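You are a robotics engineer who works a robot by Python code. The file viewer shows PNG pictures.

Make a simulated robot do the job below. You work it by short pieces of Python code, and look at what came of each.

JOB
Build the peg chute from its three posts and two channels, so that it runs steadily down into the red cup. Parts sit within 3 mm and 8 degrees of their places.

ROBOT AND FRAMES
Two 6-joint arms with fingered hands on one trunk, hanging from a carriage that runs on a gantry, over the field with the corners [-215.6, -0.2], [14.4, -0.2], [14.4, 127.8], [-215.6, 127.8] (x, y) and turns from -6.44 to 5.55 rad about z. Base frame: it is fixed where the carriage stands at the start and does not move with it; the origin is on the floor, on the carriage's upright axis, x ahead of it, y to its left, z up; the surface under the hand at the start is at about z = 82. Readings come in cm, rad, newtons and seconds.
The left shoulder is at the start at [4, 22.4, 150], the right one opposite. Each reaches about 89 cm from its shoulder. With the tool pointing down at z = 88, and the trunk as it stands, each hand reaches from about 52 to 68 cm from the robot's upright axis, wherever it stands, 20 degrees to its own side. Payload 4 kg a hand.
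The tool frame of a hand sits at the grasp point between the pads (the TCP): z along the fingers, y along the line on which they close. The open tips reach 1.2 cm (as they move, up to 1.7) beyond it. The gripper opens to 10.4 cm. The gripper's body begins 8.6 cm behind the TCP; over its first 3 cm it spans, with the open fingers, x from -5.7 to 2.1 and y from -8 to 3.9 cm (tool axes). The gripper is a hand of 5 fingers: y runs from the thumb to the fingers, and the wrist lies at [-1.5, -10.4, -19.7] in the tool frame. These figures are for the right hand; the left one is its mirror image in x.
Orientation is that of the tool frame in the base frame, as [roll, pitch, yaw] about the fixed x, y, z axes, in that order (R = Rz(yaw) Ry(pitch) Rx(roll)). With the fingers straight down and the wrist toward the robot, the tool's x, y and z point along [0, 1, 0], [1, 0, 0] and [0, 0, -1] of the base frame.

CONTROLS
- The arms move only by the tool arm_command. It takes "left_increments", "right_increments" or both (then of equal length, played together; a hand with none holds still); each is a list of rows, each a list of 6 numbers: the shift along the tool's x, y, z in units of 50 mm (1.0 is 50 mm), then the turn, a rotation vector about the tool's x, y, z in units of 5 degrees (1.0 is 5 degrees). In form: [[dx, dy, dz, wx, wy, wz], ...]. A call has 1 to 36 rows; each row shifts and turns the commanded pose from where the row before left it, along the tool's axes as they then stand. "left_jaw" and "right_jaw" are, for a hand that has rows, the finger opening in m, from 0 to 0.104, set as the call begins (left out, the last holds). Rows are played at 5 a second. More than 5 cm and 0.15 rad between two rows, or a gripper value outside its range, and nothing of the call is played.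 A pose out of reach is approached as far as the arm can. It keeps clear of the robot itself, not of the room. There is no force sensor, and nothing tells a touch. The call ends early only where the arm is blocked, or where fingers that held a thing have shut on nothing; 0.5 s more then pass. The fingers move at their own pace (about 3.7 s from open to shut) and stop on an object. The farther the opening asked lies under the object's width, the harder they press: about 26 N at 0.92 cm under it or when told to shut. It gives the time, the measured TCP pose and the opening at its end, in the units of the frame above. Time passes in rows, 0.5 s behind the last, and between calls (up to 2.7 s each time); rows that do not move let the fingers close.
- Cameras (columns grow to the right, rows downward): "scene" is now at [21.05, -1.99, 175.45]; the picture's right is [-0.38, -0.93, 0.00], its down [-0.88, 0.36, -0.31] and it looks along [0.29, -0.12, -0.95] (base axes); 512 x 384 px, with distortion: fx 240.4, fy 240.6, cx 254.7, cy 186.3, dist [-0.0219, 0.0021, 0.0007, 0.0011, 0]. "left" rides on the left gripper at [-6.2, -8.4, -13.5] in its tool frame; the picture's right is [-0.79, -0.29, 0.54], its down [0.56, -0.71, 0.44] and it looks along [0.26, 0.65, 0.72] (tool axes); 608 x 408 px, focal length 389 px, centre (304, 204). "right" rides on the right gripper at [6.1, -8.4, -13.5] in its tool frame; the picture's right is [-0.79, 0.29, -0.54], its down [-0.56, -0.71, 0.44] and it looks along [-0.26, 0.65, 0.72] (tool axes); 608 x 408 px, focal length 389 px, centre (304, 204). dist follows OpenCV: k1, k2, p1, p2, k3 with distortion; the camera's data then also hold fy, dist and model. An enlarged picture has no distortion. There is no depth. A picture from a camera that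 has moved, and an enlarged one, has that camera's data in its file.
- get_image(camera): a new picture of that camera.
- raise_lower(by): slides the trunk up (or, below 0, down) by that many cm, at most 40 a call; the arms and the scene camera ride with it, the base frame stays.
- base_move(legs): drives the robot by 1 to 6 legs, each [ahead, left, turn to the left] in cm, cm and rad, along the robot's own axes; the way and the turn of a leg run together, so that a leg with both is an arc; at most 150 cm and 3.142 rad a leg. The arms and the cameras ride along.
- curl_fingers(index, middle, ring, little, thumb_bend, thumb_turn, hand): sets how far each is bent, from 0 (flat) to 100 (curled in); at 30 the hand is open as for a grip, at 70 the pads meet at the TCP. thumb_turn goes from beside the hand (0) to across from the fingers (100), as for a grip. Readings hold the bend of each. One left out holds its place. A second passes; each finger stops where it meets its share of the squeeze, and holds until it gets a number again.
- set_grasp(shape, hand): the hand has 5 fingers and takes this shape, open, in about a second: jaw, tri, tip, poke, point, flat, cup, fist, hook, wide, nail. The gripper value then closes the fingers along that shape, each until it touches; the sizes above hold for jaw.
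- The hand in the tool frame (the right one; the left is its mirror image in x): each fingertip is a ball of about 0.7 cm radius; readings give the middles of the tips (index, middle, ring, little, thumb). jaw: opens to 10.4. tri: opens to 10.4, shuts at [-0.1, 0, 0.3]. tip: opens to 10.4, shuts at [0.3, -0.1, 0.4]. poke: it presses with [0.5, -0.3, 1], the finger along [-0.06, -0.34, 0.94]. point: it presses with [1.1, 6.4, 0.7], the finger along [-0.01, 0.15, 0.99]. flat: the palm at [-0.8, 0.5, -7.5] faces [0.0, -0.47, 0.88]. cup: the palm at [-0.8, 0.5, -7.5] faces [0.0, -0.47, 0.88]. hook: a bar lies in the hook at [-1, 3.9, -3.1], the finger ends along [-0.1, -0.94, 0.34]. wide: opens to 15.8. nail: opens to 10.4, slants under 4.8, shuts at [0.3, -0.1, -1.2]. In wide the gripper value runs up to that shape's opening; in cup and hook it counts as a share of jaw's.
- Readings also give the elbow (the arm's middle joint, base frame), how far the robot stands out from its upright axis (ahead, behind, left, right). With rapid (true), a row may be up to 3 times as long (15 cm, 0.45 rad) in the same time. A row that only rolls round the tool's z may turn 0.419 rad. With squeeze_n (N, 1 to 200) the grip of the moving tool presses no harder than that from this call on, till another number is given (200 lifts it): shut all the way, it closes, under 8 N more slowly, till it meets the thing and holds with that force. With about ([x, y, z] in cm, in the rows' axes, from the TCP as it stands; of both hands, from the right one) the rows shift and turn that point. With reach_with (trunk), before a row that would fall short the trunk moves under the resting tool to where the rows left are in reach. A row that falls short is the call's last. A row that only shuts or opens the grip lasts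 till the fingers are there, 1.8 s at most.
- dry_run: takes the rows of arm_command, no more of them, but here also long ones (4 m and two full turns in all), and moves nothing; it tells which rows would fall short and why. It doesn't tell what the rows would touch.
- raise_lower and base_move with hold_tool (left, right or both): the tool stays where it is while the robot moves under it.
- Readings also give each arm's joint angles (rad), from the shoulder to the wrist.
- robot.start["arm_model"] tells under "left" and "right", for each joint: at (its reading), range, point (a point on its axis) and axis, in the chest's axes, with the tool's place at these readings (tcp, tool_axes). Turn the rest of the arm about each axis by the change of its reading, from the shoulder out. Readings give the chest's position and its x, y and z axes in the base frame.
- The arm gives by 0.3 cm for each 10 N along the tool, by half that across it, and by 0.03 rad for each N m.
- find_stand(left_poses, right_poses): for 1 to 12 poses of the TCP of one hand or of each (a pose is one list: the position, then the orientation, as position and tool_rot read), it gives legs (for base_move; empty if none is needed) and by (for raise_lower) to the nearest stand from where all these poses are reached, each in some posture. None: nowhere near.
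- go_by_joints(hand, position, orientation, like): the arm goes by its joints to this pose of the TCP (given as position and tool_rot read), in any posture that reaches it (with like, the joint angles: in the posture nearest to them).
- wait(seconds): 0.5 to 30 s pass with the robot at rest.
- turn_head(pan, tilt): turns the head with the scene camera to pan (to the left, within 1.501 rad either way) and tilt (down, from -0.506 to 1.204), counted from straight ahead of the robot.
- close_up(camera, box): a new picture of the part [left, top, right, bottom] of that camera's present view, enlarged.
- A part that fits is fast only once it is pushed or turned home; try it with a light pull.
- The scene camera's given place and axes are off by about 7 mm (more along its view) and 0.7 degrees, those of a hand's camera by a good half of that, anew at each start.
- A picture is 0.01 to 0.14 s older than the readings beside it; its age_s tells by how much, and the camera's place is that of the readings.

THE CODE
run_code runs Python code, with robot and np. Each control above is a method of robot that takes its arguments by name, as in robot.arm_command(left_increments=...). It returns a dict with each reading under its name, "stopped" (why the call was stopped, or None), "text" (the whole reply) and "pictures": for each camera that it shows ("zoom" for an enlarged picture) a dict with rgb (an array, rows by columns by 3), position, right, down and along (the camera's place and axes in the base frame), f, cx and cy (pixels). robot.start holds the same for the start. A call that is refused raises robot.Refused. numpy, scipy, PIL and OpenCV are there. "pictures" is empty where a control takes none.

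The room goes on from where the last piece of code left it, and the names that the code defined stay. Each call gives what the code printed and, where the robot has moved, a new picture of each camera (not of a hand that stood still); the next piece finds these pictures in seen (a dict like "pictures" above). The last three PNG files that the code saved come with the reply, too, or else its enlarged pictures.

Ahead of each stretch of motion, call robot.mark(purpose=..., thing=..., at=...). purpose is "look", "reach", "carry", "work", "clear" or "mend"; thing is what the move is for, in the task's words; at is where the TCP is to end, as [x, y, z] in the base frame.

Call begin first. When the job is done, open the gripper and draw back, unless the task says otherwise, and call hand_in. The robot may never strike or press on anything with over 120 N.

Request:
begin()

```text
The code runs in /workdir/runs/start0.
clock: 0.0
left_position: [59.39, 18.79, 103.97]
left_tool_rot: [3.14, -0.001, 1.57]
left_gripper_width: 10.35
left_shape: jaw
left_bend: [30.0, 30.0, 30.0, 30.0, 30.0, 98.0]
left_fingertips: [[-1.13, 5.76, 0.31], [1.02, 5.92, 0.33], [3.08, 5.92, 0.02], [5.52, 5.49, -1.82], [0.03, -5.89, 0.26]]
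left_joint angles: [0.34, -0.208, 0.0, 1.463, -0.216, -1.161, 0.024]
left_elbow: [18.25, 15.17, 119.44]
right_position: [50.48, -26.53, 116.92]
right_tool_rot: [3.141, 0.001, 1.57]
right_gripper_width: 10.37
right_shape: jaw
right_bend: [30.0, 30.0, 30.0, 30.0, 30.0, 98.0]
right_fingertips: [[1.11, 5.79, 0.28], [-1.05, 5.89, 0.43], [-3.12, 5.91, -0.04], [-5.51, 5.52, -1.83], [0.0, -5.99, 0.18]]
right_joint angles: [0.257, -0.019, 0.0, 2.079, -0.017, -1.689, -0.009]
right_elbow: [15.7, -21.47, 117.5]
trunk travel left (down, up): [-67.3, 12.7]
robot x, y, heading: [0.18, -0.1, -0.0]
stands out: [67.0, 9.4, 28.9, 32.9]
chest position: [-0.02, 0.05, 149.97]
chest axes: [[1.0, 0.0, 0.0], [0.0, 1.0, 0.0], [0.0, 0.0, 1.0]]
head pan, tilt: [-0.389, 1.25]
at 0 s; pictures: scene, right, left
```

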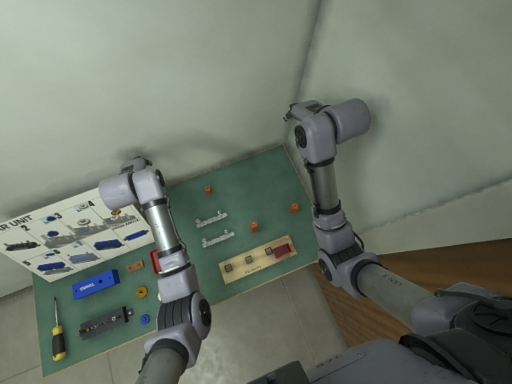

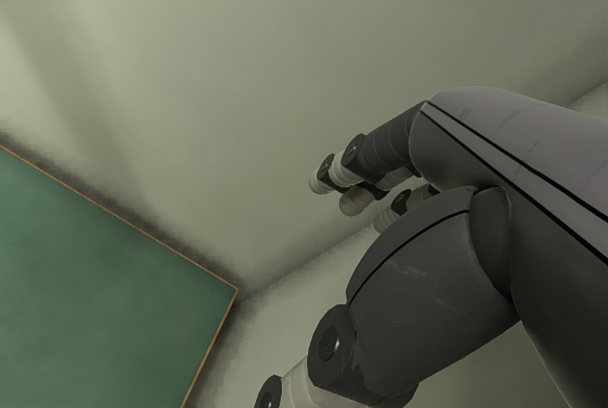

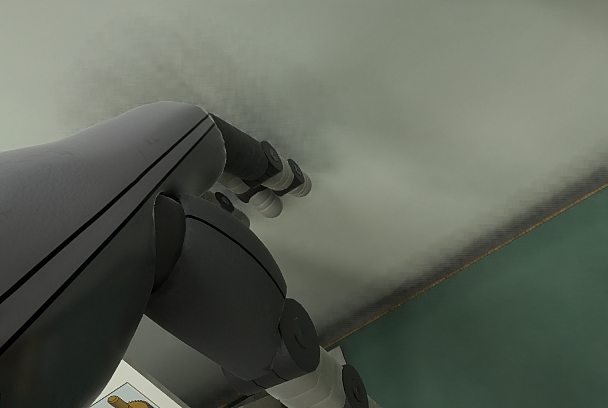

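```python
print(robot.start.keys())
print(robot.start['arm_model'])
p=robot.start['pictures']['scene']
print({k:v for k,v in p.items() if k!='rgb'})
z=robot.close_up(camera='scene',box=[180,170,320,300])
print({k:v for k,v in z['pictures']['zoom'].items() if k!='rgb'}, z['pictures']['zoom']['rgb'].shape)
print(z['text'])
```

```text
dict_keys(['stopped', 'text', 'clock', 'left_position', 'left_tool_rot', 'left_gripper_width', 'left_shape', 'left_bend', 'left_fingertips', 'left_joint angles', 'left_elbow', 'right_position', 'right_tool_rot', 'right_gripper_width', 'right_shape', 'right_bend', 'right_fingertips', 'right_joint angles', 'right_elbow', 'trunk travel left (down, up)', 'robot x, y, heading', 'stands out', 'chest position', 'chest axes', 'head pan, tilt', 'pictures', 'arm_model'])
{'left': {'at': [0.34121, -0.20769, 0.0, 1.46276, -0.21625, -1.16064, 0.02409], 'range': [[-1.15192, 2.96706], [-0.40143, 2.56563], [0.0, 0.0], [0.03491, 2.51327], [-2.86234, 2.86234], [-2.00713, 2.00713], [-3.00197, 3.00197]], 'point': [[4.0, 15.24, 0.0], [4.0, 22.3, 0.0], [7.38, 20.17, -9.52], [18.12, 15.2, -30.72], [28.41, 14.36, -31.3], [48.95, 20.15, -26.3], [52.26, 20.15, -30.7]], 'axis': [[0.0, -1.0, 0.0], [0.9424, 0.0, 0.3346], [0.0, 0.0, 0.0], [-0.069, -0.9785, 0.1943], [-0.9721, 0.0222, -0.2333], [-0.0193, -0.9997, -0.0147], [-0.6019, -0.0001, 0.7986]], 'slides': [False, False, False, False, False, False, False], 'tcp': [59.39, 18.65, -46.03], 'tool_axes': [[0.0, 1.0, 0.0001], [1.0, 0.0, 0.0001], [0.0001, 0.0001, -1.0]]}, 'right': {'at': [0.25691, -0.01885, 0.0, 2.07834, -0.01728, -1.68913, -0.0096], 'range': [[-1.15192, 2.96706], [-0.40143, 2.56563], [0.0, 0.0], [0.03491, 2.51327], [-2.86234, 2.86234], [-2.00713, 2.00713], [-3.00197, 3.00197]], 'point': [[4.0, -15.23, 0.0],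 [4.0, -22.3, 0.0], [6.62, -22.1, -9.98], [15.67, -21.65, -32.51], [24.9, -21.69, -27.85], [40.01, -28.14, -13.36], [43.32, -28.14, -17.75]], 'axis': [[0.0, -1.0, 0.0], [-0.9672, 0.0, -0.254], [0.0, 0.0, 0.0], [0.0048, -0.9998, -0.0182], [0.7219, -0.0091, 0.692], [-0.0071, -1.0, -0.0058], [0.602, 0.0003, -0.7985]], 'slides': [False, False, False, False, False, False, False], 'tcp': [50.46, -26.64, -33.08], 'tool_axes': [[-0.0005, 1.0, 0.0], [1.0, 0.0005, 0.0002], [0.0002, 0.0, -1.0]]}}
{'position': array([ 21.05,  -1.99, 175.45]), 'right': array([-0.38 , -0.925,  0.   ]), 'down': array([-0.8779,  0.3607, -0.3149]), 'along': array([ 0.2912, -0.1196, -0.9491]), 'f': 240.4, 'cx': 254.7, 'cy': 186.3, 'fy': 240.6, 'dist': array([-0.0219,  0.0021,  0.0007,  0.0011,  0.    ]), 'model': 'radial', 'age_s': 0.117}
{'position': array([ 21.05,  -1.99, 175.45]), 'right': array([-0.38 , -0.925,  0.   ]), 'down': array([-0.8779,  0.3607, -0.3149]), 'along': array([ 0.2912, -0.1196, -0.9491]), 'f': 706.6, 'cx': 270.3, 'cy': 47.9, 'age_s': 0.117} (384, 512, 3)
2.94 times; it has an f, cx and cy of its own
at 0 s; pictures: 002_zoom.png
```

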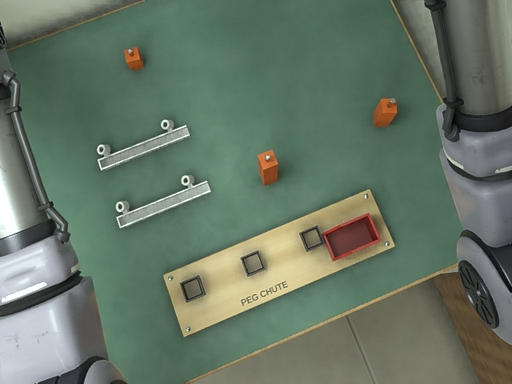

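```python
from PIL import Image
import cv2
Z={}
def zoom(name,box,cam='scene',save=True):
    z=robot.close_up(camera=cam,box=box)['pictures']['zoom']
    Z[name]=z
    if save: Image.fromarray(z['rgb']).resize((1024,int(1024*z['rgb'].shape[0]/z['rgb'].shape[1])),Image.LANCZOS).save(name+'.png')
    print(name,{k:v for k,v in z.items() if k in('f','cx','cy')},z['rgb'].shape)
    return z
zoom('chan',[186,205,246,250])
zoom('base',[215,228,300,292])
zoom('posts',[235,190,315,250])
```

```text
chan {'f': 2041.3, 'cx': 585.6, 'cy': -158.6} (384, 512, 3)
base {'f': 1433.0, 'cx': 239.5, 'cy': -248.4} (384, 512, 3)
posts {'f': 1535.9, 'cx': 126.1, 'cy': -23.5} (384, 512, 3)
at 0 s; pictures: chan.png, base.png, posts.png
```

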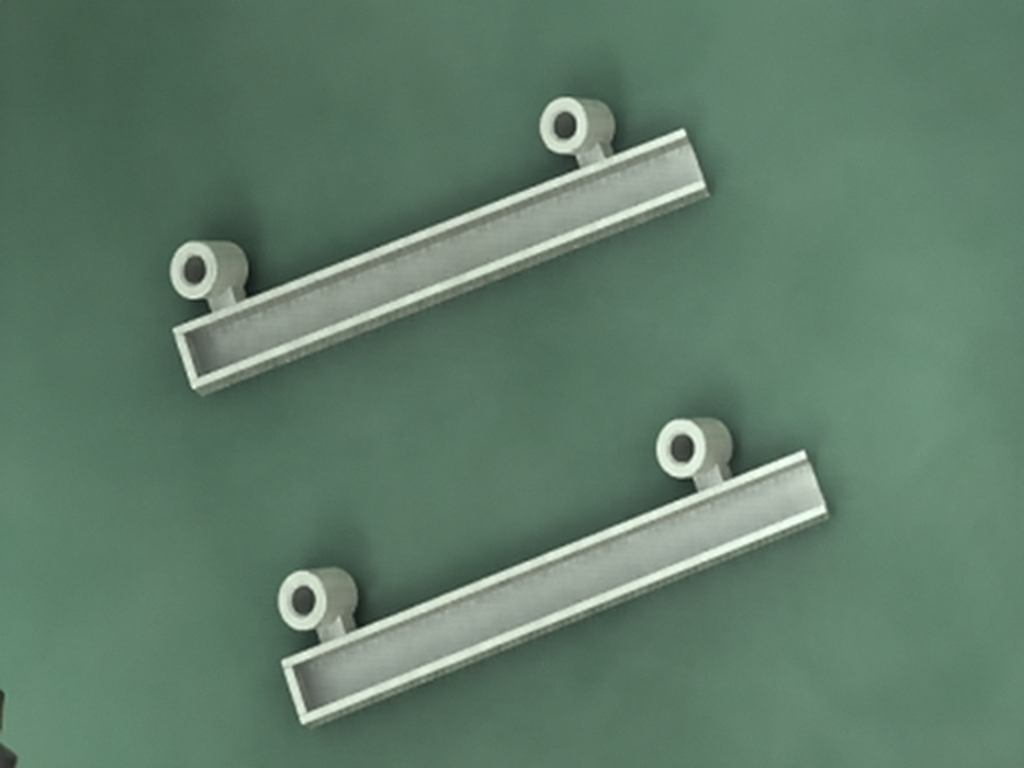

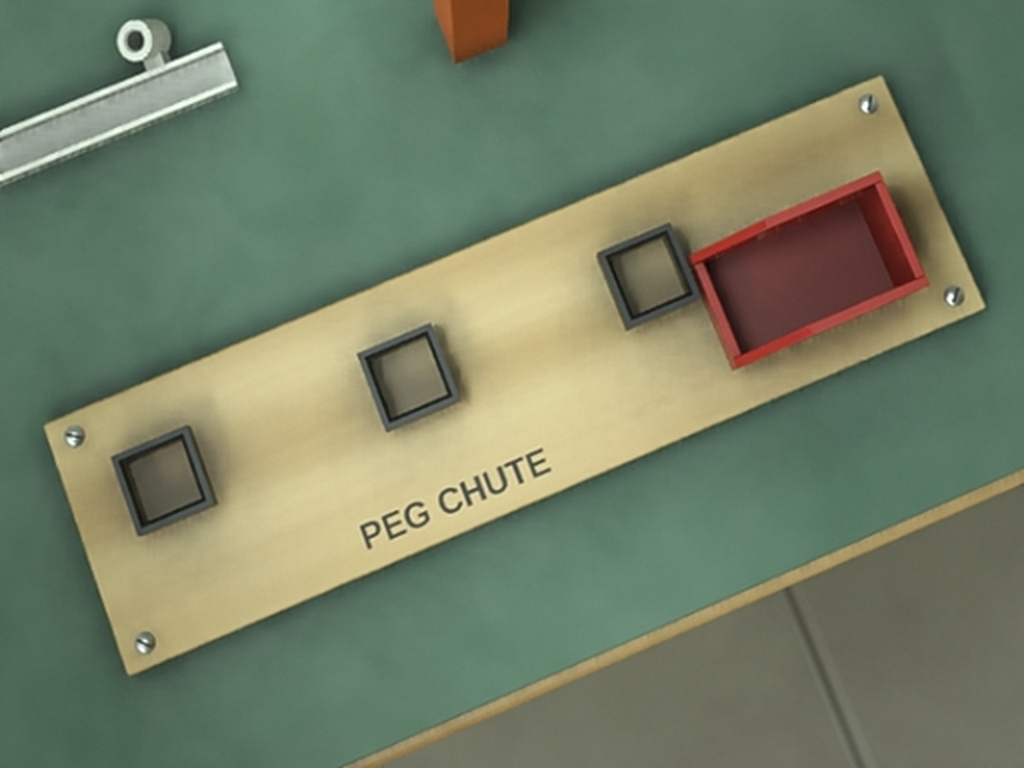

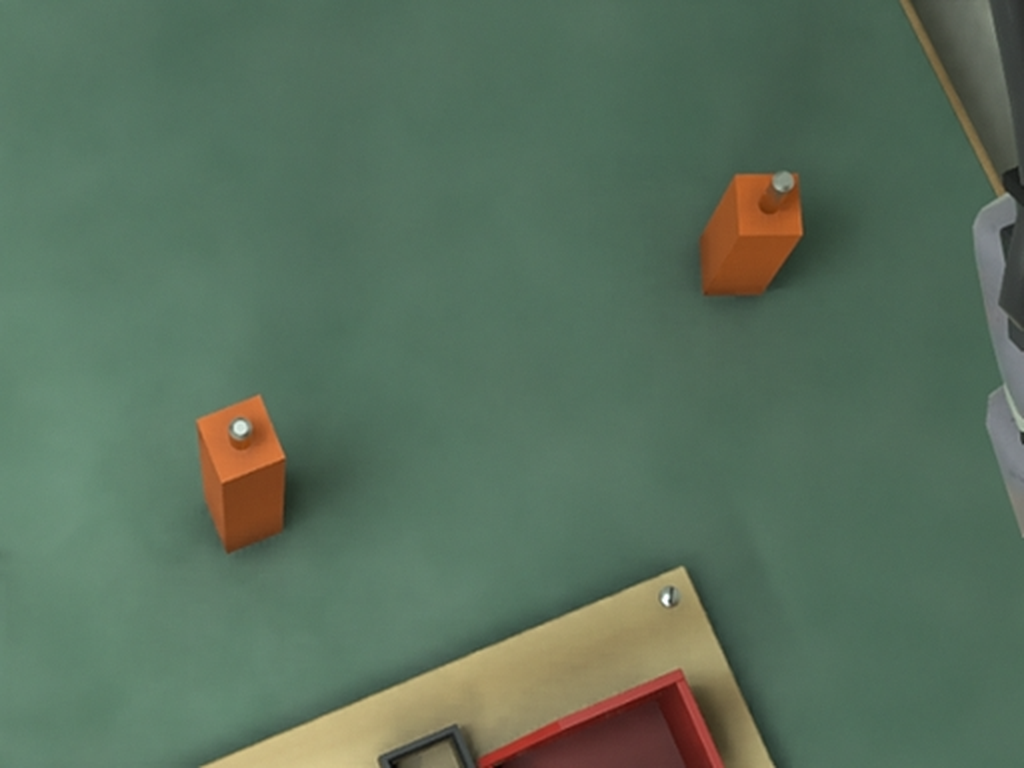

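```python
zoom('pA',[196,179,220,197])
zoom('pB',[242,217,266,235])
zoom('pC',[282,198,306,216])
```

```text
pA {'f': 3582.5, 'cx': 952.9, 'cy': 166.3} (384, 512, 3)
pB {'f': 3582.5, 'cx': 266.1, 'cy': -399.5} (384, 512, 3)
pC {'f': 3582.5, 'cx': -330.3, 'cy': -116.6} (384, 512, 3)
at 0 s; pictures: pA.png, pB.png, pC.png
```

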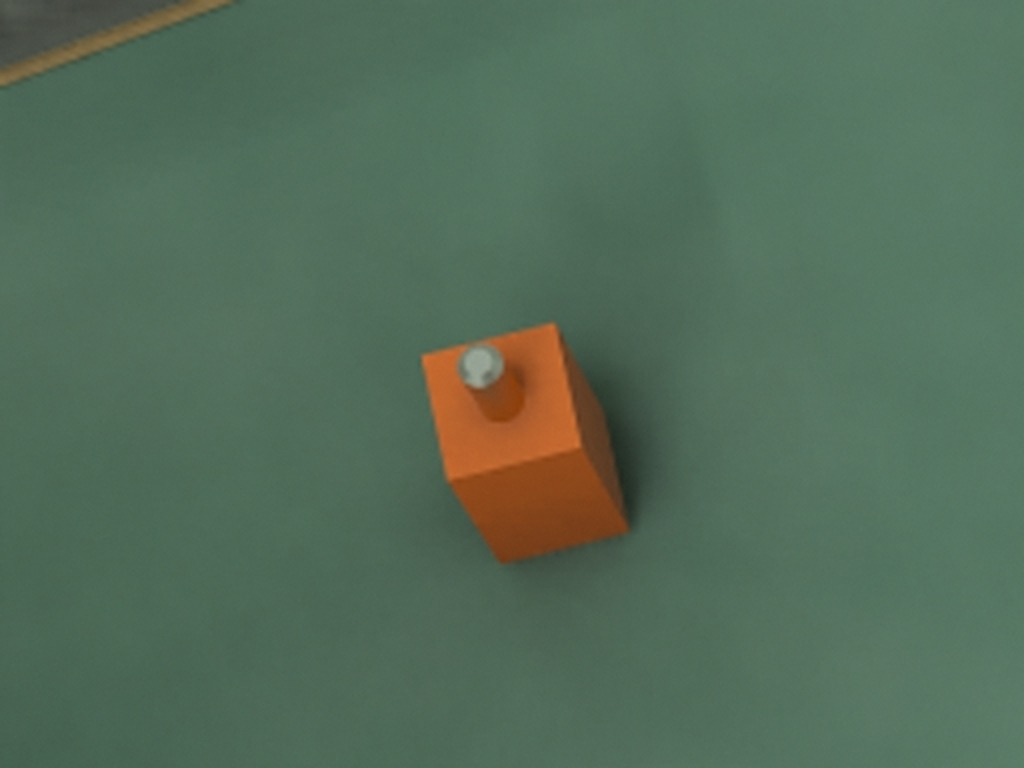

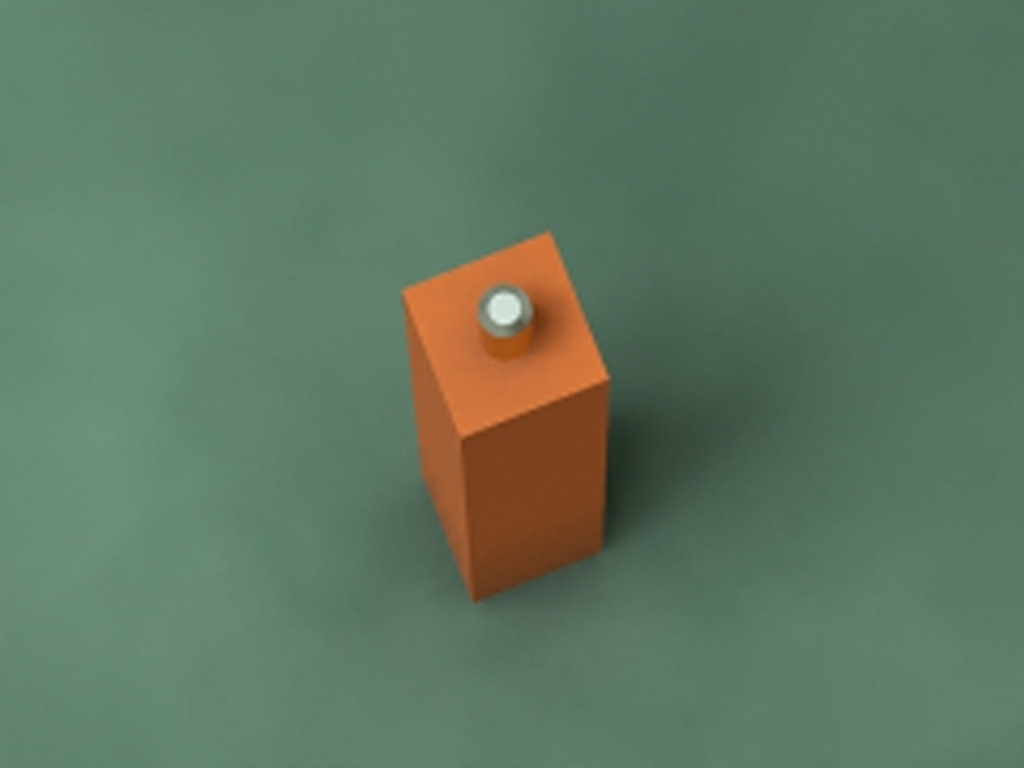

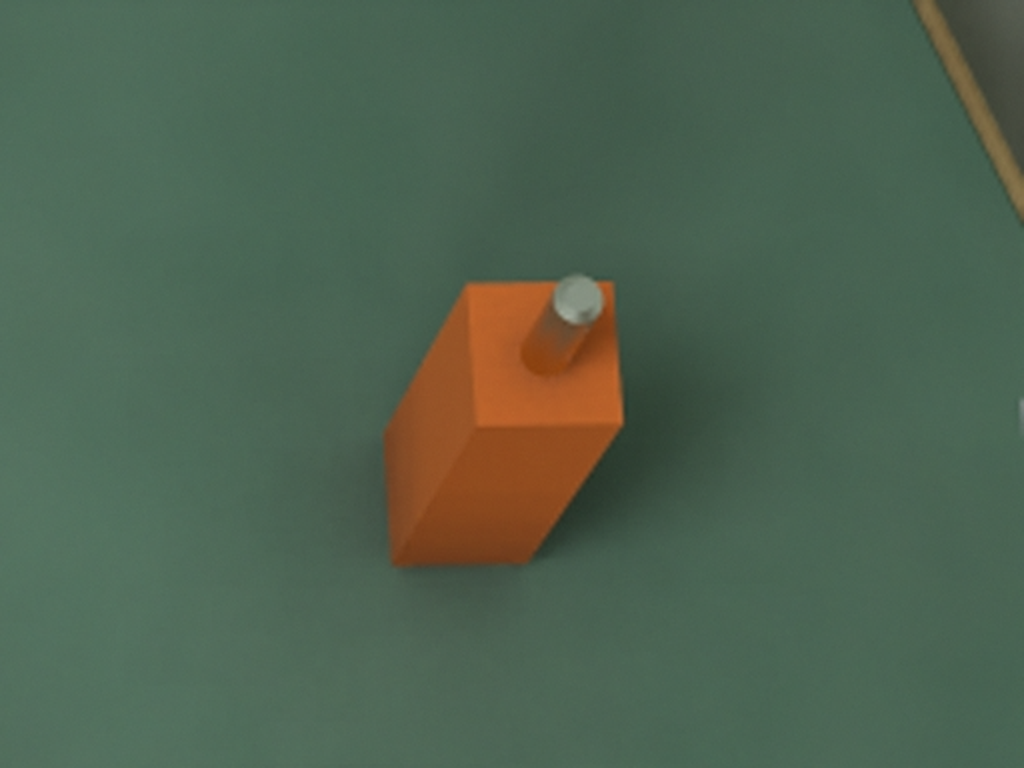

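```python
zoom('sheet',[0,180,180,380])
zoom('ch1',[192,207,232,237])
zoom('ch2',[198,225,238,255])
```

```text
sheet {'f': 445.9, 'cx': 509.7, 'cy': 12.3} (384, 512, 3)
ch1 {'f': 3061.9, 'cx': 800.7, 'cy': -263.2} (384, 512, 3)
ch2 {'f': 3061.9, 'cx': 725.3, 'cy': -492.4} (384, 512, 3)
at 0 s; pictures: sheet.png, ch1.png, ch2.png
```

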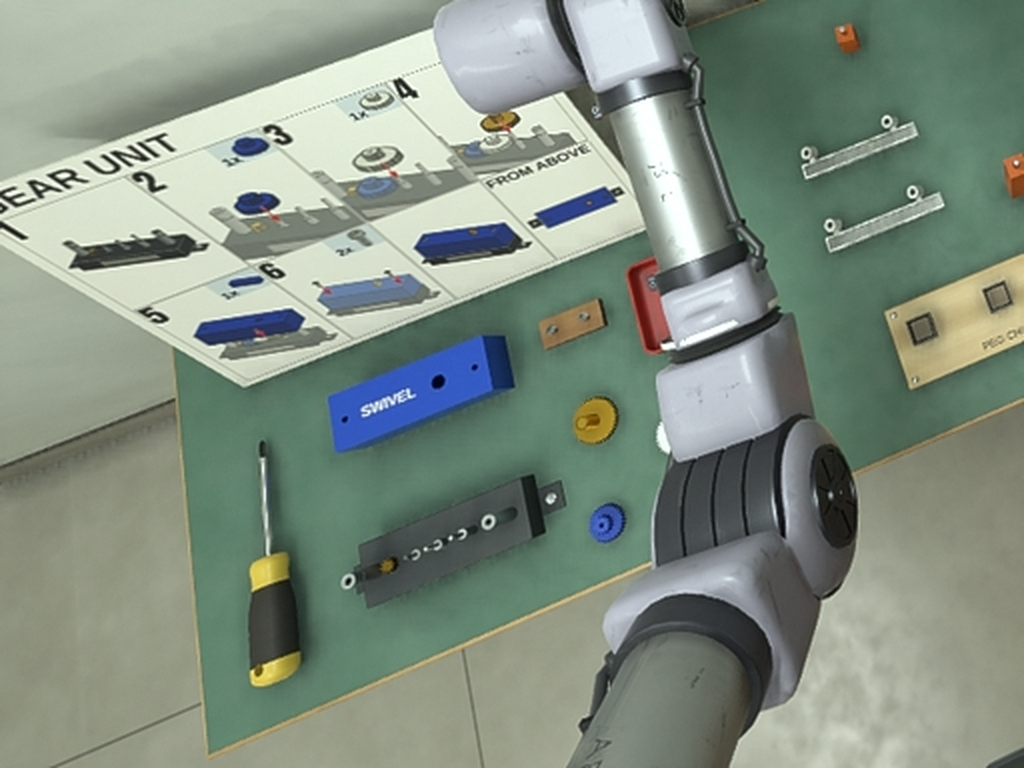

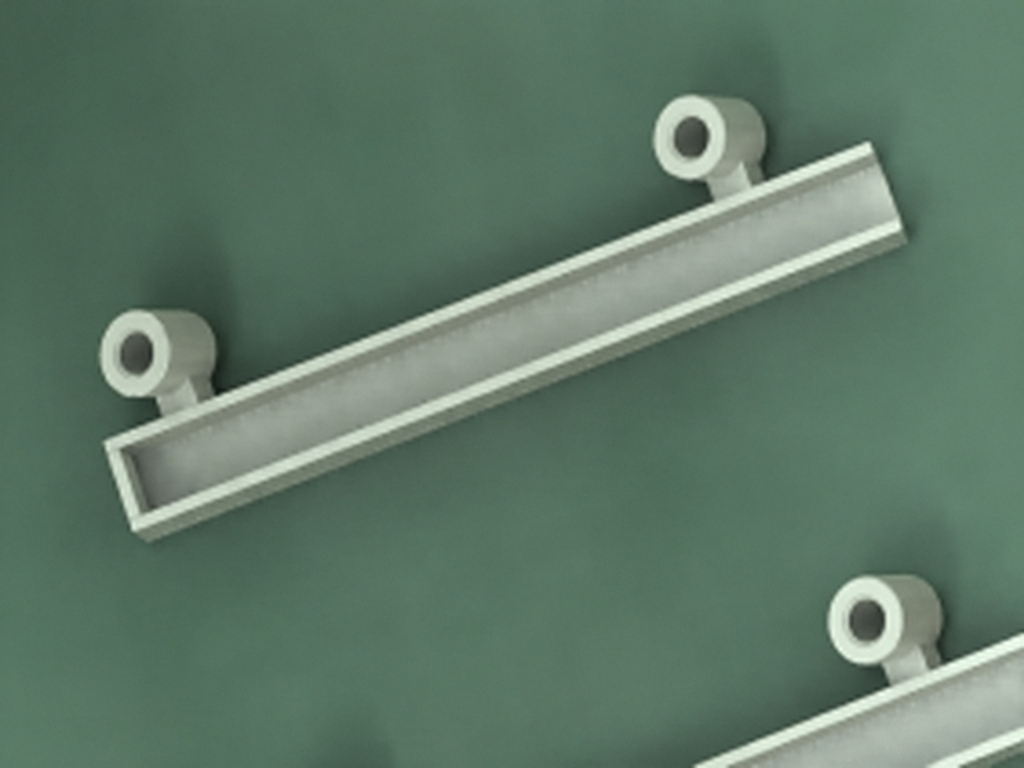

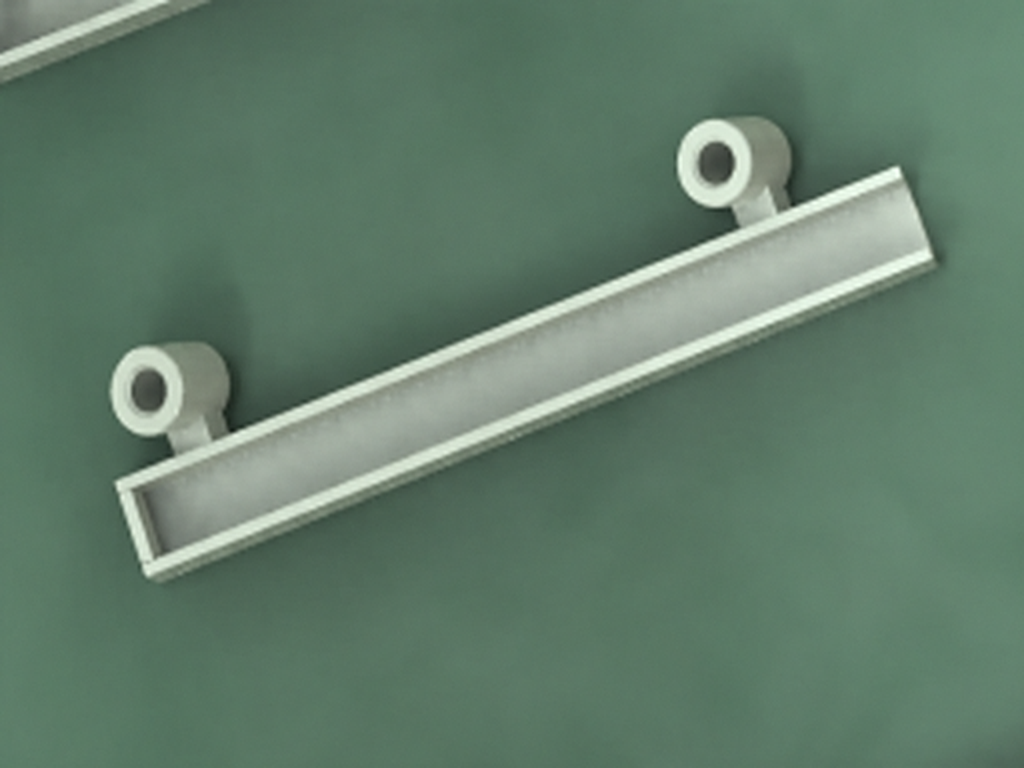

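```python
from scipy.spatial.transform import Rotation as Rot
from scipy.optimize import least_squares
np.set_printoptions(precision=3,suppress=True,linewidth=160)
def ray(p,u,v,s=1.0):
    # u,v in picture scaled by s (pixel centres)
    if s!=1.0:
        u=(u+0.5)/s-0.5; v=(v+0.5)/s-0.5
    if 'dist' in p and p['dist'] is not None:
        K=np.array([[p['f'],0,p['cx']],[0,p.get('fy',p['f']),p['cy']],[0,0,1]])
        x,y=cv2.undistortPoints(np.array([[[u,v]]],float),K,np.array(p['dist']))[0,0]
    else:
        x=(u-p['cx'])/p['f']; y=(v-p['cy'])/p['f']
    d=np.array(p['right'])*x+np.array(p['down'])*y+np.array(p['along'])
    return np.array(p['position'],float),d/np.linalg.norm(d)
def onz(p,u,v,z,s=1.0):
    o,d=ray(p,u,v,s); return o+d*(z-o[2])/d[2]
def tri(rays):
    A=np.zeros((3,3));b=np.zeros(3)
    for o,d in rays:
        M=np.eye(3)-np.outer(d,d);A+=M;b+=M@o
    X=np.linalg.solve(A,b)
    return X,[float(np.linalg.norm(np.cross(X-o,d))) for o,d in rays]
def proj(p,X,s=1.0):
    X=np.atleast_2d(X)-np.array(p['position'])
    c=np.stack([X@np.array(p['right']),X@np.array(p['down']),X@np.array(p['along'])],1)
    if 'dist' in p and p['dist'] is not None:
        K=np.array([[p['f'],0,p['cx']],[0,p.get('fy',p['f']),p['cy']],[0,0,1]])
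        uv=cv2.projectPoints(c,np.zeros(3),np.zeros(3),K,np.array(p['dist']))[0][:,0]
    else:
        uv=np.stack([c[:,0]/c[:,2]*p['f']+p['cx'],c[:,1]/c[:,2]*p['f']+p['cy']],1)
    return (uv+0.5)*s-0.5
for n,pts in dict(pA=[(503,562),(629,531)],pB=[(475,602),(603,549)],pC=[(393,566),(527,564),(385,436)],base=[(44,425),(129,675),(985,307),(880,75),(165,480),(410,377),(649,276)],ch1=[(150,541),(907,241)],ch2=[(158,582),(935,264)]).items():
    print(n,[onz(Z[n],u,v,82,2) for u,v in pts])
zoom('corner_s',[265,132,305,162])
zoom('corner_r',[190,250,290,320],'right')
```

```text
pA [array([53.94 ,  5.131, 82.   ]), array([53.705,  3.402, 82.   ])]
pB [array([32.392, -5.841, 82.   ]), array([32.391, -7.629, 82.   ])]
pC [array([ 34.104, -22.437,  82.   ]), array([ 33.454, -24.091,  82.   ]), array([ 35.742, -23.083,  82.   ])]
base [array([26.987, 10.191, 82.   ]), array([19.219, 10.23 , 82.   ]), array([ 19.078, -18.354,  82.   ]), array([ 26.878, -18.333,  82.   ]), array([24.044,  7.279, 82.   ]), array([23.993, -0.851, 82.   ]), array([23.957, -8.959, 82.   ])]
ch1 [array([42.305, 13.14 , 82.   ]), array([42.261,  0.897, 82.   ])]
ch2 [array([34.382, 13.256, 82.   ]), array([34.355,  0.95 , 82.   ])]
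corner_s {'f': 3070.6, 'cx': -131.4, 'cy': 694.4} (384, 512, 3)
corner_r {'f': 2267.3, 'cx': 677.0, 'cy': -268.1} (408, 608, 3)
at 0 s; pictures: corner_s.png, corner_r.png
```

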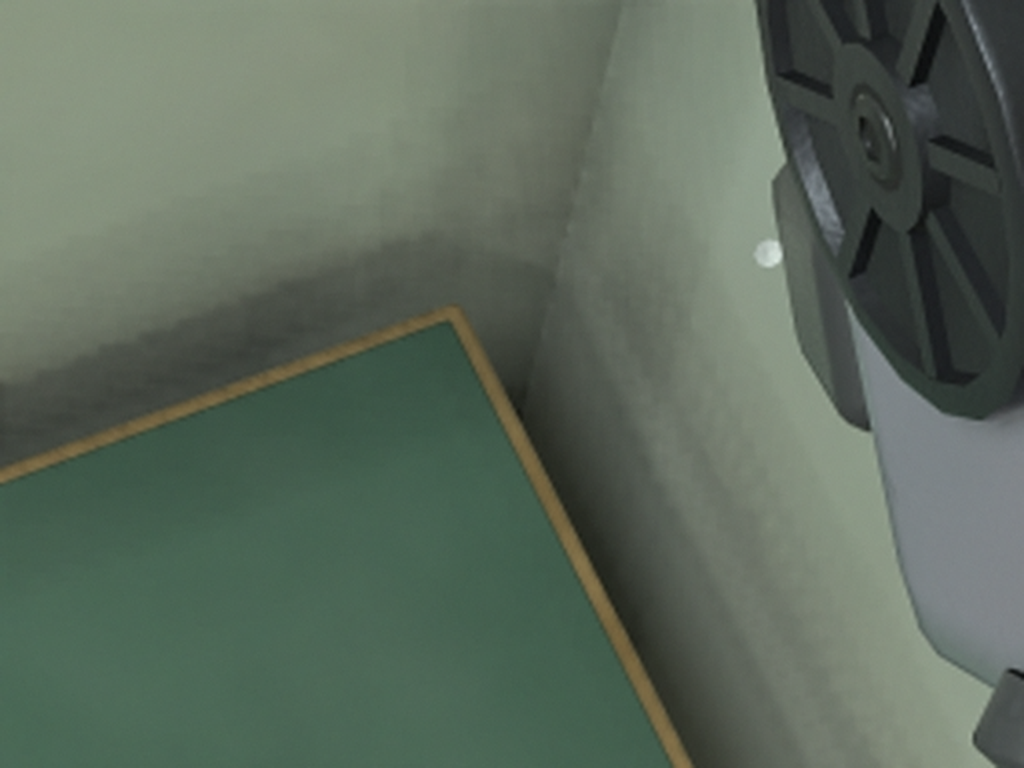

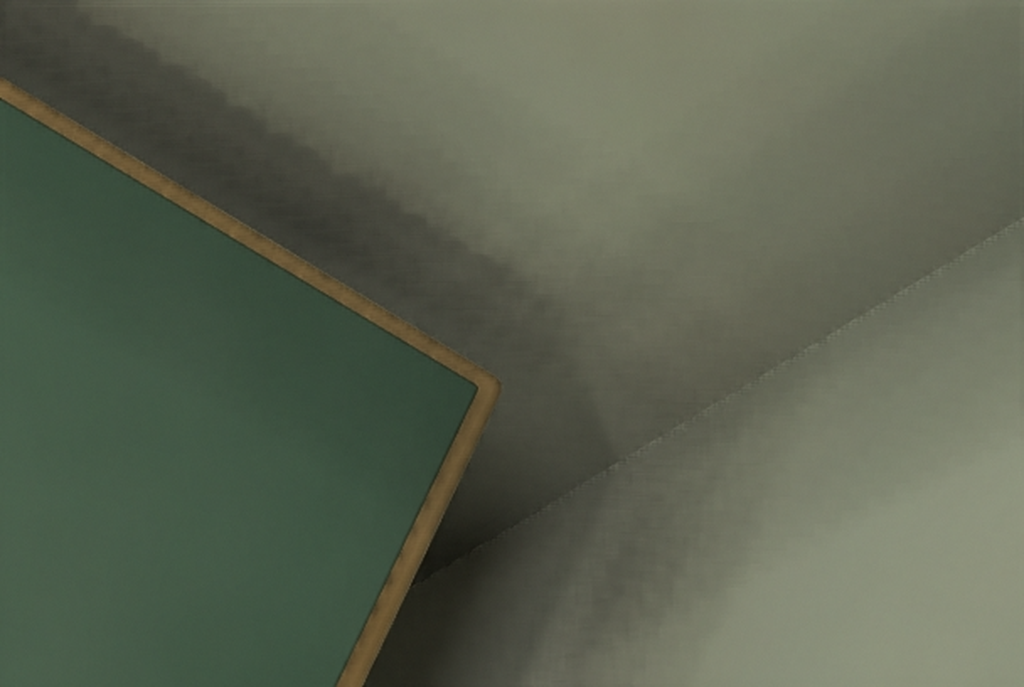

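```python
sr=1024/608
print(tri([ray(Z['corner_s'],451,320,2),ray(Z['corner_r'],477,387,sr)]))
print(tri([ray(Z['corner_s'],459,305,2),ray(Z['corner_r'],502,383,sr)]))
S=robot.start['pictures']['scene']
print('table corners',onz(S,43,376,82),onz(S,282,144,82),onz(Z['base'],345,767,82,2),onz(Z['base'],1023,478,82,2))
# wall corner: vertical line
for (u,v) in [(620,10),(527,380)]:
    print(ray(Z['corner_s'],u,v,2))
for (u,v) in [(1020,222),(425,580)]:
    print(ray(Z['corner_r'],u,v,sr))
a=ray(Z['corner_s'],575,195,2);b=ray(Z['corner_r'],720,402,sr)
t=np.linalg.solve(np.array([a[1][:2],-b[1][:2]]).T,b[0][:2]-a[0][:2]);print('wall corner',a[0][:2]+t[0]*a[1][:2])
def height(n,bot,top,z0=82):
    B=onz(Z[n],*bot,z0,2);o,d=ray(Z[n],*top,2)
    t=((B-o)[:2]@d[:2])/(d[:2]@d[:2]);return (o+t*d)[2]-z0
print(height('pA',(503,562),(449,481)),height('pA',(629,531),(581,449)))
print(height('pB',(475,602),(462,438)),height('pB',(603,549),(609,378)))
print(height('pC',(393,566),(477,427)),height('pC',(527,564),(622,423)),height('pC',(385,436),(468,285)))
```

```text
(array([ 59.616, -29.923,  91.979]), [1.3290263431898768, 1.3290263431898715])
(array([ 58.861, -29.55 ,  93.986]), [1.3330971458799095, 1.3330971458799])
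table corners [15.205 76.611 82.   ] [ 63.143 -32.125  82.   ] [14.355  5.123 82.   ] [ 14.033 -17.244  82.   ]
(array([ 21.05,  -1.99, 175.45]), array([ 0.419, -0.322, -0.849]))
(array([ 21.05,  -1.99, 175.45]), array([ 0.379, -0.292, -0.878]))
(array([ 42.1 , -20.49, 130.49]), array([ 0.506, -0.325, -0.799]))
(array([ 42.1 , -20.49, 130.49]), array([ 0.383, -0.247, -0.89 ]))
wall corner [ 60.067 -32.04 ]
3.7517639514438628 3.7269925166230706
14.029784740299704 13.887648182540744
7.884136608355732 7.920415638550992 7.967971510828491
at 0 s; pictures: none, as the robot has not moved
```

```python
AM=robot.start['arm_model']
def fk(hand,q,allpts=False):
    m=AM[hand];R=np.eye(3);t=np.zeros(3);pts=[]
    for i in range(7):
        a=np.array(m['axis'][i]);p=np.array(m['point'][i])
        pts.append(R@p+t)
        if np.linalg.norm(a)<0.5: continue
        Ri=Rot.from_rotvec(a/np.linalg.norm(a)*(q[i]-m['at'][i])).as_matrix()
        t=R@(p-Ri@p)+t;R=R@Ri
    P=R@np.array(m['tcp'])+t;Rt=R@np.array(m['tool_axes']).T
    return (P,Rt,np.array(pts)) if allpts else (P,Rt)
idx=[0,1,3,4,5,6]
def ik(hand,P,R,q0=None):
    m=AM[hand];q0=np.array(m['at'] if q0 is None else q0,float)
    lo=np.array([m['range'][i][0] for i in idx]);hi=np.array([m['range'][i][1] for i in idx])
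    def f(x):
        q=np.zeros(7);q[idx]=x;p,r=fk(hand,q)
        return np.r_[p-P,20*Rot.from_matrix(r@R.T).as_rotvec()]
    s=least_squares(f,np.clip(q0[idx],lo+1e-3,hi-1e-3),bounds=(lo,hi),max_nfev=60)
    q=np.zeros(7);q[idx]=s.x
    return q,np.linalg.norm(s.fun),min(np.min(s.x-lo),np.min(hi-s.x))
RD=np.array([[0,1,0],[1,0,0],[0,0,-1.]]).T
def Rz(d):return Rot.from_euler('z',d,degrees=True).as_matrix()
def Rx(d):return Rot.from_euler('x',d,degrees=True).as_matrix()
def Ry(d):return Rot.from_euler('y',d,degrees=True).as_matrix()
poses=dict(A=([54.7,4.1,85],Rz(-8)@RD),B=([33.3,-6.7,92],RD),C=([34.6,-23.6,88.5],Rz(-21.5)@RD),s1=([24,7.3,93],RD),s2=([24,-.8,89],RD),s3=([24,-9,86],RD),
 c1=([43,8,83],RD),c2=([35,8,83],RD),p1=([22.3,-5,89],Rx(26.6)@RD),p2=([22.3,3,94],Rx(26.6)@RD),p2h=([22.3,3,99],Rx(26.6)@RD))
def test(stand,zc,verbose=True):
    Rb=Rz(stand[2]);c=np.array([stand[0],stand[1],zc]);out=[]
    for n,(P,R) in poses.items():
        q,e,mg=ik('right',Rb.T@(np.array(P)-c),Rb.T@R)
        el=Rb@fk('right',q,True)[2][3]+c
        out.append((e,mg))
        if verbose:print(n,q[idx],round(e,2),round(mg,2),el)
    return out
for st,zc in [((-10,25,0),150),((-15,25,0),140),((-10,10,20),145)]:
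    print(st,zc);test(st,zc)
pl=[list(P)+list(Rot.from_matrix(R).as_euler('xyz')) for P,R in poses.values()]
print(robot.find_stand(right_poses=[[float(x) for x in p] for p in pl])['text'])
```

```text
(-10, 25, 0) 150
A [ 0.73  -0.07   0.035 -1.01  -0.179  1.12 ] 1.87 0.0 [ 19.152   5.125 126.441]
B [-0.147  0.137  1.68   0.124 -0.887  0.019] 0.0 0.54 [ -7.988  -1.988 115.83 ]
C [-0.029  0.398  1.287  0.161 -0.667  0.413] 0.0 0.8 [ -3.909 -10.626 118.195]
s1 [-0.409 -0.348  1.901 -0.229 -0.834 -0.15 ] 0.0 0.05 [-16.079  14.433 119.109]
s2 [-0.39  -0.041  1.789 -0.031 -0.753 -0.013] 0.0 0.36 [-16.285   4.115 117.05 ]
s3 [-0.367  0.199  1.645  0.178 -0.631  0.025] 0.0 0.6 [-15.271  -4.095 117.421]
c1 [ 0.242 -0.175  0.872 -0.349 -0.488  0.242] 0.0 0.23 [  5.058   8.709 117.827]
c2 [-0.02  -0.209  1.206 -0.316 -0.552  0.141] 0.0 0.19 [ -3.648   9.834 116.279]
p1 [-0.438  0.402  1.752  0.917 -0.653 -0.094] 0.0 0.71 [-16.689 -10.765 120.034]
p2 [-0.48   0.172  1.993  0.59  -0.838  0.047] 0.0 0.52 [-18.97   -3.199 118.528]
p2h [-0.511  0.207  2.157  0.544 -0.939  0.163] 0.0 0.36 [-19.827  -4.366 119.139]
(-15, 25, 0) 140
A [ 0.84  -0.11   0.264 -0.408 -0.501  0.497] 0.0 0.23 [ 16.483   6.488 119.412]
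B [ 0.002  0.161  1.847  0.138 -1.2    0.047] 0.0 0.56 [ -7.906  -2.832 106.039]
C [ 0.054  0.468  1.505  0.217 -0.965  0.425] 0.0 0.87 [ -6.312 -12.83  109.498]
s1 [-0.235 -0.401  2.099 -0.251 -1.198 -0.218] 0.58 0.0 [-15.434  16.148 108.488]
s2 [-0.269 -0.054  2.027 -0.036 -1.112 -0.026] 0.0 0.35 [-17.216   4.543 106.067]
s3 [-0.298  0.261  1.91   0.186 -0.958  0.105] 0.0 0.6 [-17.876  -6.189 107.332]
c1 [ 0.298 -0.203  1.154 -0.263 -0.817  0.112] 0.0 0.2 [  1.781   9.645 108.664]
c2 [ 0.05  -0.252  1.474 -0.27  -0.882  0.031] 0.0 0.15 [ -6.301  11.27  106.864]
p1 [-0.397  0.516  1.997  0.786 -0.828  0.237] 0.0 0.52 [-19.775 -14.269 111.216]
p2 [-0.354  0.22   2.208  0.522 -1.124  0.263] 0.0 0.31 [-19.815  -4.8   107.449]
p2h [-0.334  0.272  2.342  0.523 -1.243  0.374] 0.0 0.17 [-19.     -6.537 107.686]
(-10, 10, 20) 145
A [ 0.369 -0.067  0.9   -0.53  -0.75   0.791] 0.0 0.33 [ 14.889  -2.209 114.069]
B [-0.389 -0.001  2.    -0.247 -1.008  0.415] 0.0 0.4 [ -8.276 -13.051 112.013]
C [-0.519  0.471  1.802 -0.184 -0.89   1.136] 0.0 0.63 [ -5.088 -28.564 116.867]
s1 [-0.474 -0.401  2.061 -0.257 -0.954  0.101] 5.31 0.0 [-14.259  -0.97  115.428]
s2 [-0.576 -0.36   1.976 -0.488 -0.751  0.3  ] 0.0 0.04 [-16.862  -3.326 116.341]
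s3 [-0.639 -0.035  1.919 -0.348 -0.687  0.522] 0.0 0.37 [-16.019 -14.641 115.588]
c1 [ 0.056 -0.217  1.235 -0.603 -0.734  0.632] 0.0 0.18 [  3.468  -0.942 111.617]
c2 [-0.162 -0.318  1.433 -0.693 -0.703  0.604] 0.0 0.08 [ -4.449  -0.273 112.247]
p1 [-0.752  0.118  2.062  0.265 -0.543  0.45 ] 0.0 0.4 [-17.089 -20.633 117.979]
p2 [-0.687 -0.255  2.229  0.134 -0.809  0.212] 0.0 0.15 [-19.228  -7.844 117.331]
p2h [-0.693 -0.327  2.393  0.107 -0.973  0.174] 0.0 0.07 [-19.758  -5.534 117.981]
legs: [[-7.49, 0.0, 0.0], [0.0, 0.0, 1.047]]
by: 0.0
at 0 s; pictures: scene
```

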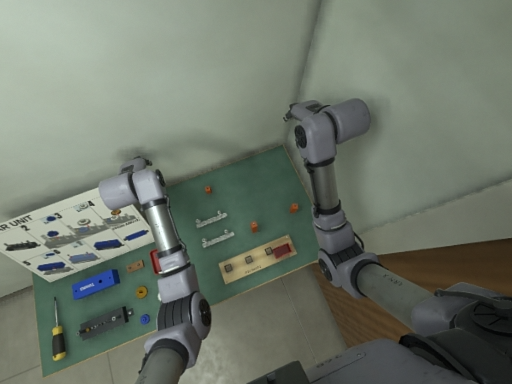

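```python
print('sheet bottom',onz(Z['sheet'],245,386,82,2),onz(Z['sheet'],645,230,82,2))
for z in (95,100,105,110,115):
    print(z,'top edge',onz(Z['sheet'],0,193,z,2),onz(Z['sheet'],432,28,z,2),' left edge',onz(Z['sheet'],0,247,z,2))
L=robot.start['pictures']['left']
for z in (82,90,95,100,105): print(z,onz(L,122,360,z),onz(L,340,346,z))
for st,zc in [((-14,30,0),143),((-13,32,0),143),((-12,30,0),144),((-15,30,0),140)]:
    print(st,zc);test(st,zc)
zoom('sheet2',[90,150,210,260])
```

```text
sheet bottom [44.15  70.069 82.   ] [43.852 30.226 82.   ]
95 top edge [65.767 78.284 95.   ] [66.676 39.615 95.   ]  left edge [60.775 78.504 95.   ]
100 top edge [ 62.988  73.295 100.   ] [ 63.841  37.029 100.   ]  left edge [ 58.306  73.501 100.   ]
105 top edge [ 60.209  68.306 105.   ] [ 61.005  34.443 105.   ]  left edge [ 55.837  68.499 105.   ]
110 top edge [ 57.43   63.317 110.   ] [ 58.169  31.858 110.   ]  left edge [ 53.368  63.496 110.   ]
115 top edge [ 54.65   58.328 115.   ] [ 55.334  29.272 115.   ]  left edge [ 50.899  58.493 115.   ]
82 [78.725 59.906 82.   ] [64.874 27.456 82.   ]
90 [72.482 49.254 90.   ] [61.747 24.106 90.   ]
95 [68.579 42.596 95.   ] [59.793 22.012 95.   ]
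100 [ 64.677  35.938 100.   ] [ 57.839  19.919 100.   ]
105 [ 60.775  29.281 105.   ] [ 55.885  17.825 105.   ]
(-14, 30, 0) 143
A [ 0.859 -0.035  0.128 -0.347 -0.353  0.446] 0.63 0.09 [ 18.01    8.901 122.813]
B [-0.045  0.311  1.762  0.273 -1.062  0.066] 0.0 0.71 [ -8.466  -2.835 110.134]
C [ 0.069  0.535  1.333  0.331 -0.816  0.348] 0.0 0.94 [ -4.935  -9.854 113.679]
s1 [-0.288 -0.196  2.072 -0.128 -1.132 -0.103] 0.0 0.21 [-16.689  14.398 109.775]
s2 [-0.317  0.146  1.949  0.1   -0.983  0.064] 0.0 0.55 [-17.748   2.701 109.706]
s3 [-0.326  0.4    1.785  0.311 -0.801  0.116] 0.0 0.73 [-17.286  -5.689 111.997]
c1 [ 0.282 -0.099  1.108 -0.137 -0.747  0.065] 0.0 0.3 [  2.421  11.114 110.944]
c2 [ 0.031 -0.122  1.431 -0.136 -0.817  0.023] 0.0 0.28 [ -5.929  11.877 108.949]
p1 [-0.417  0.64   1.855  0.995 -0.686  0.106] 0.0 0.66 [-18.42  -12.859 116.544]
p2 [-0.425  0.44   2.108  0.679 -0.908  0.29 ] 0.0 0.41 [-20.082  -6.946 113.379]
p2h [-0.449  0.549  2.248  0.666 -0.956  0.451] 0.0 0.27 [-20.01  -10.261 115.238]
(-13, 32, 0) 143
A [ 0.844 -0.007  0.167 -0.245 -0.381  0.341] 0.0 0.13 [ 18.735   9.936 122.404]
B [-0.082  0.383  1.772  0.331 -1.032  0.087] 0.0 0.74 [ -8.584  -3.163 110.94 ]
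C [ 0.049  0.582  1.319  0.39  -0.787  0.332] 0.0 0.98 [ -4.566  -9.218 114.435]
s1 [-0.322 -0.11   2.101 -0.069 -1.132 -0.061] 0.0 0.29 [-16.953  13.48  109.594]
s2 [-0.356  0.229  1.961  0.15  -0.952  0.106] 0.0 0.55 [-17.859   1.9   110.532]
s3 [-0.363  0.47   1.781  0.36  -0.755  0.138] 0.0 0.73 [-17.065  -5.88  113.239]
c1 [ 0.248 -0.062  1.163 -0.082 -0.767  0.035] 0.0 0.34 [  2.374  11.83  110.448]
c2 [ 0.001 -0.076  1.472 -0.082 -0.828  0.01 ] 0.0 0.33 [ -5.936  12.305 108.688]
p1 [-0.458  0.718  1.84   1.084 -0.623  0.08 ] 0.0 0.67 [-17.734 -12.95  118.419]
p2 [-0.479  0.546  2.107  0.735 -0.821  0.324] 0.0 0.41 [-19.861  -8.167 115.498]
p2h [-0.525  0.691  2.243  0.706 -0.826  0.52 ] 0.0 0.27 [-19.68  -12.224 118.53 ]
(-12, 30, 0) 144
A [ 0.741 -0.037  0.336 -0.28  -0.451  0.369] 0.0 0.3 [ 17.437   8.983 120.659]
B [-0.109  0.321  1.791  0.272 -1.026  0.081] 0.0 0.72 [ -8.554  -3.153 111.207]
C [ 0.003  0.549  1.366  0.331 -0.783  0.377] 0.0 0.95 [ -4.889 -10.249 114.646]
s1 [-0.351 -0.2    2.087 -0.122 -1.084 -0.111] 0.0 0.2 [-16.765  14.525 111.288]
s2 [-0.376  0.147  1.958  0.096 -0.934  0.069] 0.0 0.55 [-17.67    2.646 111.221]
s3 [-0.381  0.402  1.79   0.302 -0.751  0.125] 0.0 0.72 [-16.955  -5.763 113.47 ]
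c1 [ 0.223 -0.102  1.155 -0.139 -0.736  0.061] 0.0 0.3 [  2.531  11.202 111.284]
c2 [-0.022 -0.124  1.457 -0.137 -0.79   0.02 ] 0.0 0.28 [ -5.73   11.956 109.791]
p1 [-0.473  0.646  1.86   1.01  -0.636  0.082] 0.0 0.65 [-17.824 -13.013 118.155]
p2 [-0.488  0.445  2.117  0.678 -0.854  0.276] 0.0 0.4 [-19.899  -7.113 115.147]
p2h [-0.523  0.56   2.259  0.651 -0.892  0.448] 0.0 0.25 [-19.954 -10.572 117.228]
(-15, 30, 0) 140
A [ 0.845 -0.038  0.282 -0.254 -0.5    0.343] 0.0 0.25 [ 16.728   8.996 119.433]
B [-0.01   0.33   1.816  0.285 -1.148  0.086] 0.0 0.7 [ -8.313  -3.436 107.407]
C [ 0.082  0.565  1.403  0.345 -0.897  0.368] 0.0 0.97 [ -5.607 -10.716 111.272]
s1 [-0.239 -0.212  2.131 -0.141 -1.238 -0.118] 0.0 0.19 [-16.041  14.928 106.596]
s2 [-0.288  0.159  2.021  0.107 -1.083  0.078] 0.0 0.49 [-17.763   2.242 106.564]
s3 [-0.318  0.437  1.864  0.319 -0.881  0.159] 0.0 0.65 [-17.862  -6.874 109.438]
c1 [ 0.294 -0.104  1.191 -0.131 -0.842  0.052] 0.0 0.3 [  1.81   11.275 108.115]
c2 [ 0.048 -0.129  1.51  -0.135 -0.913  0.01 ] 0.0 0.27 [ -6.334  12.133 106.057]
p1 [-0.423  0.7    1.928  0.967 -0.705  0.215] 0.0 0.59 [-19.054 -14.472 114.76 ]
p2 [-0.403  0.484  2.173  0.674 -0.964  0.371] 0.0 0.34 [-20.15   -8.327 110.795]
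p2h [-0.418  0.612  2.303  0.676 -1.002  0.538] 0.0 0.21 [-19.659 -12.062 113.019]
sheet2 {'f': 828.6, 'cx': 620.9, 'cy': 126.9} (384, 512, 3)
at 0 s; pictures: sheet2.png
```

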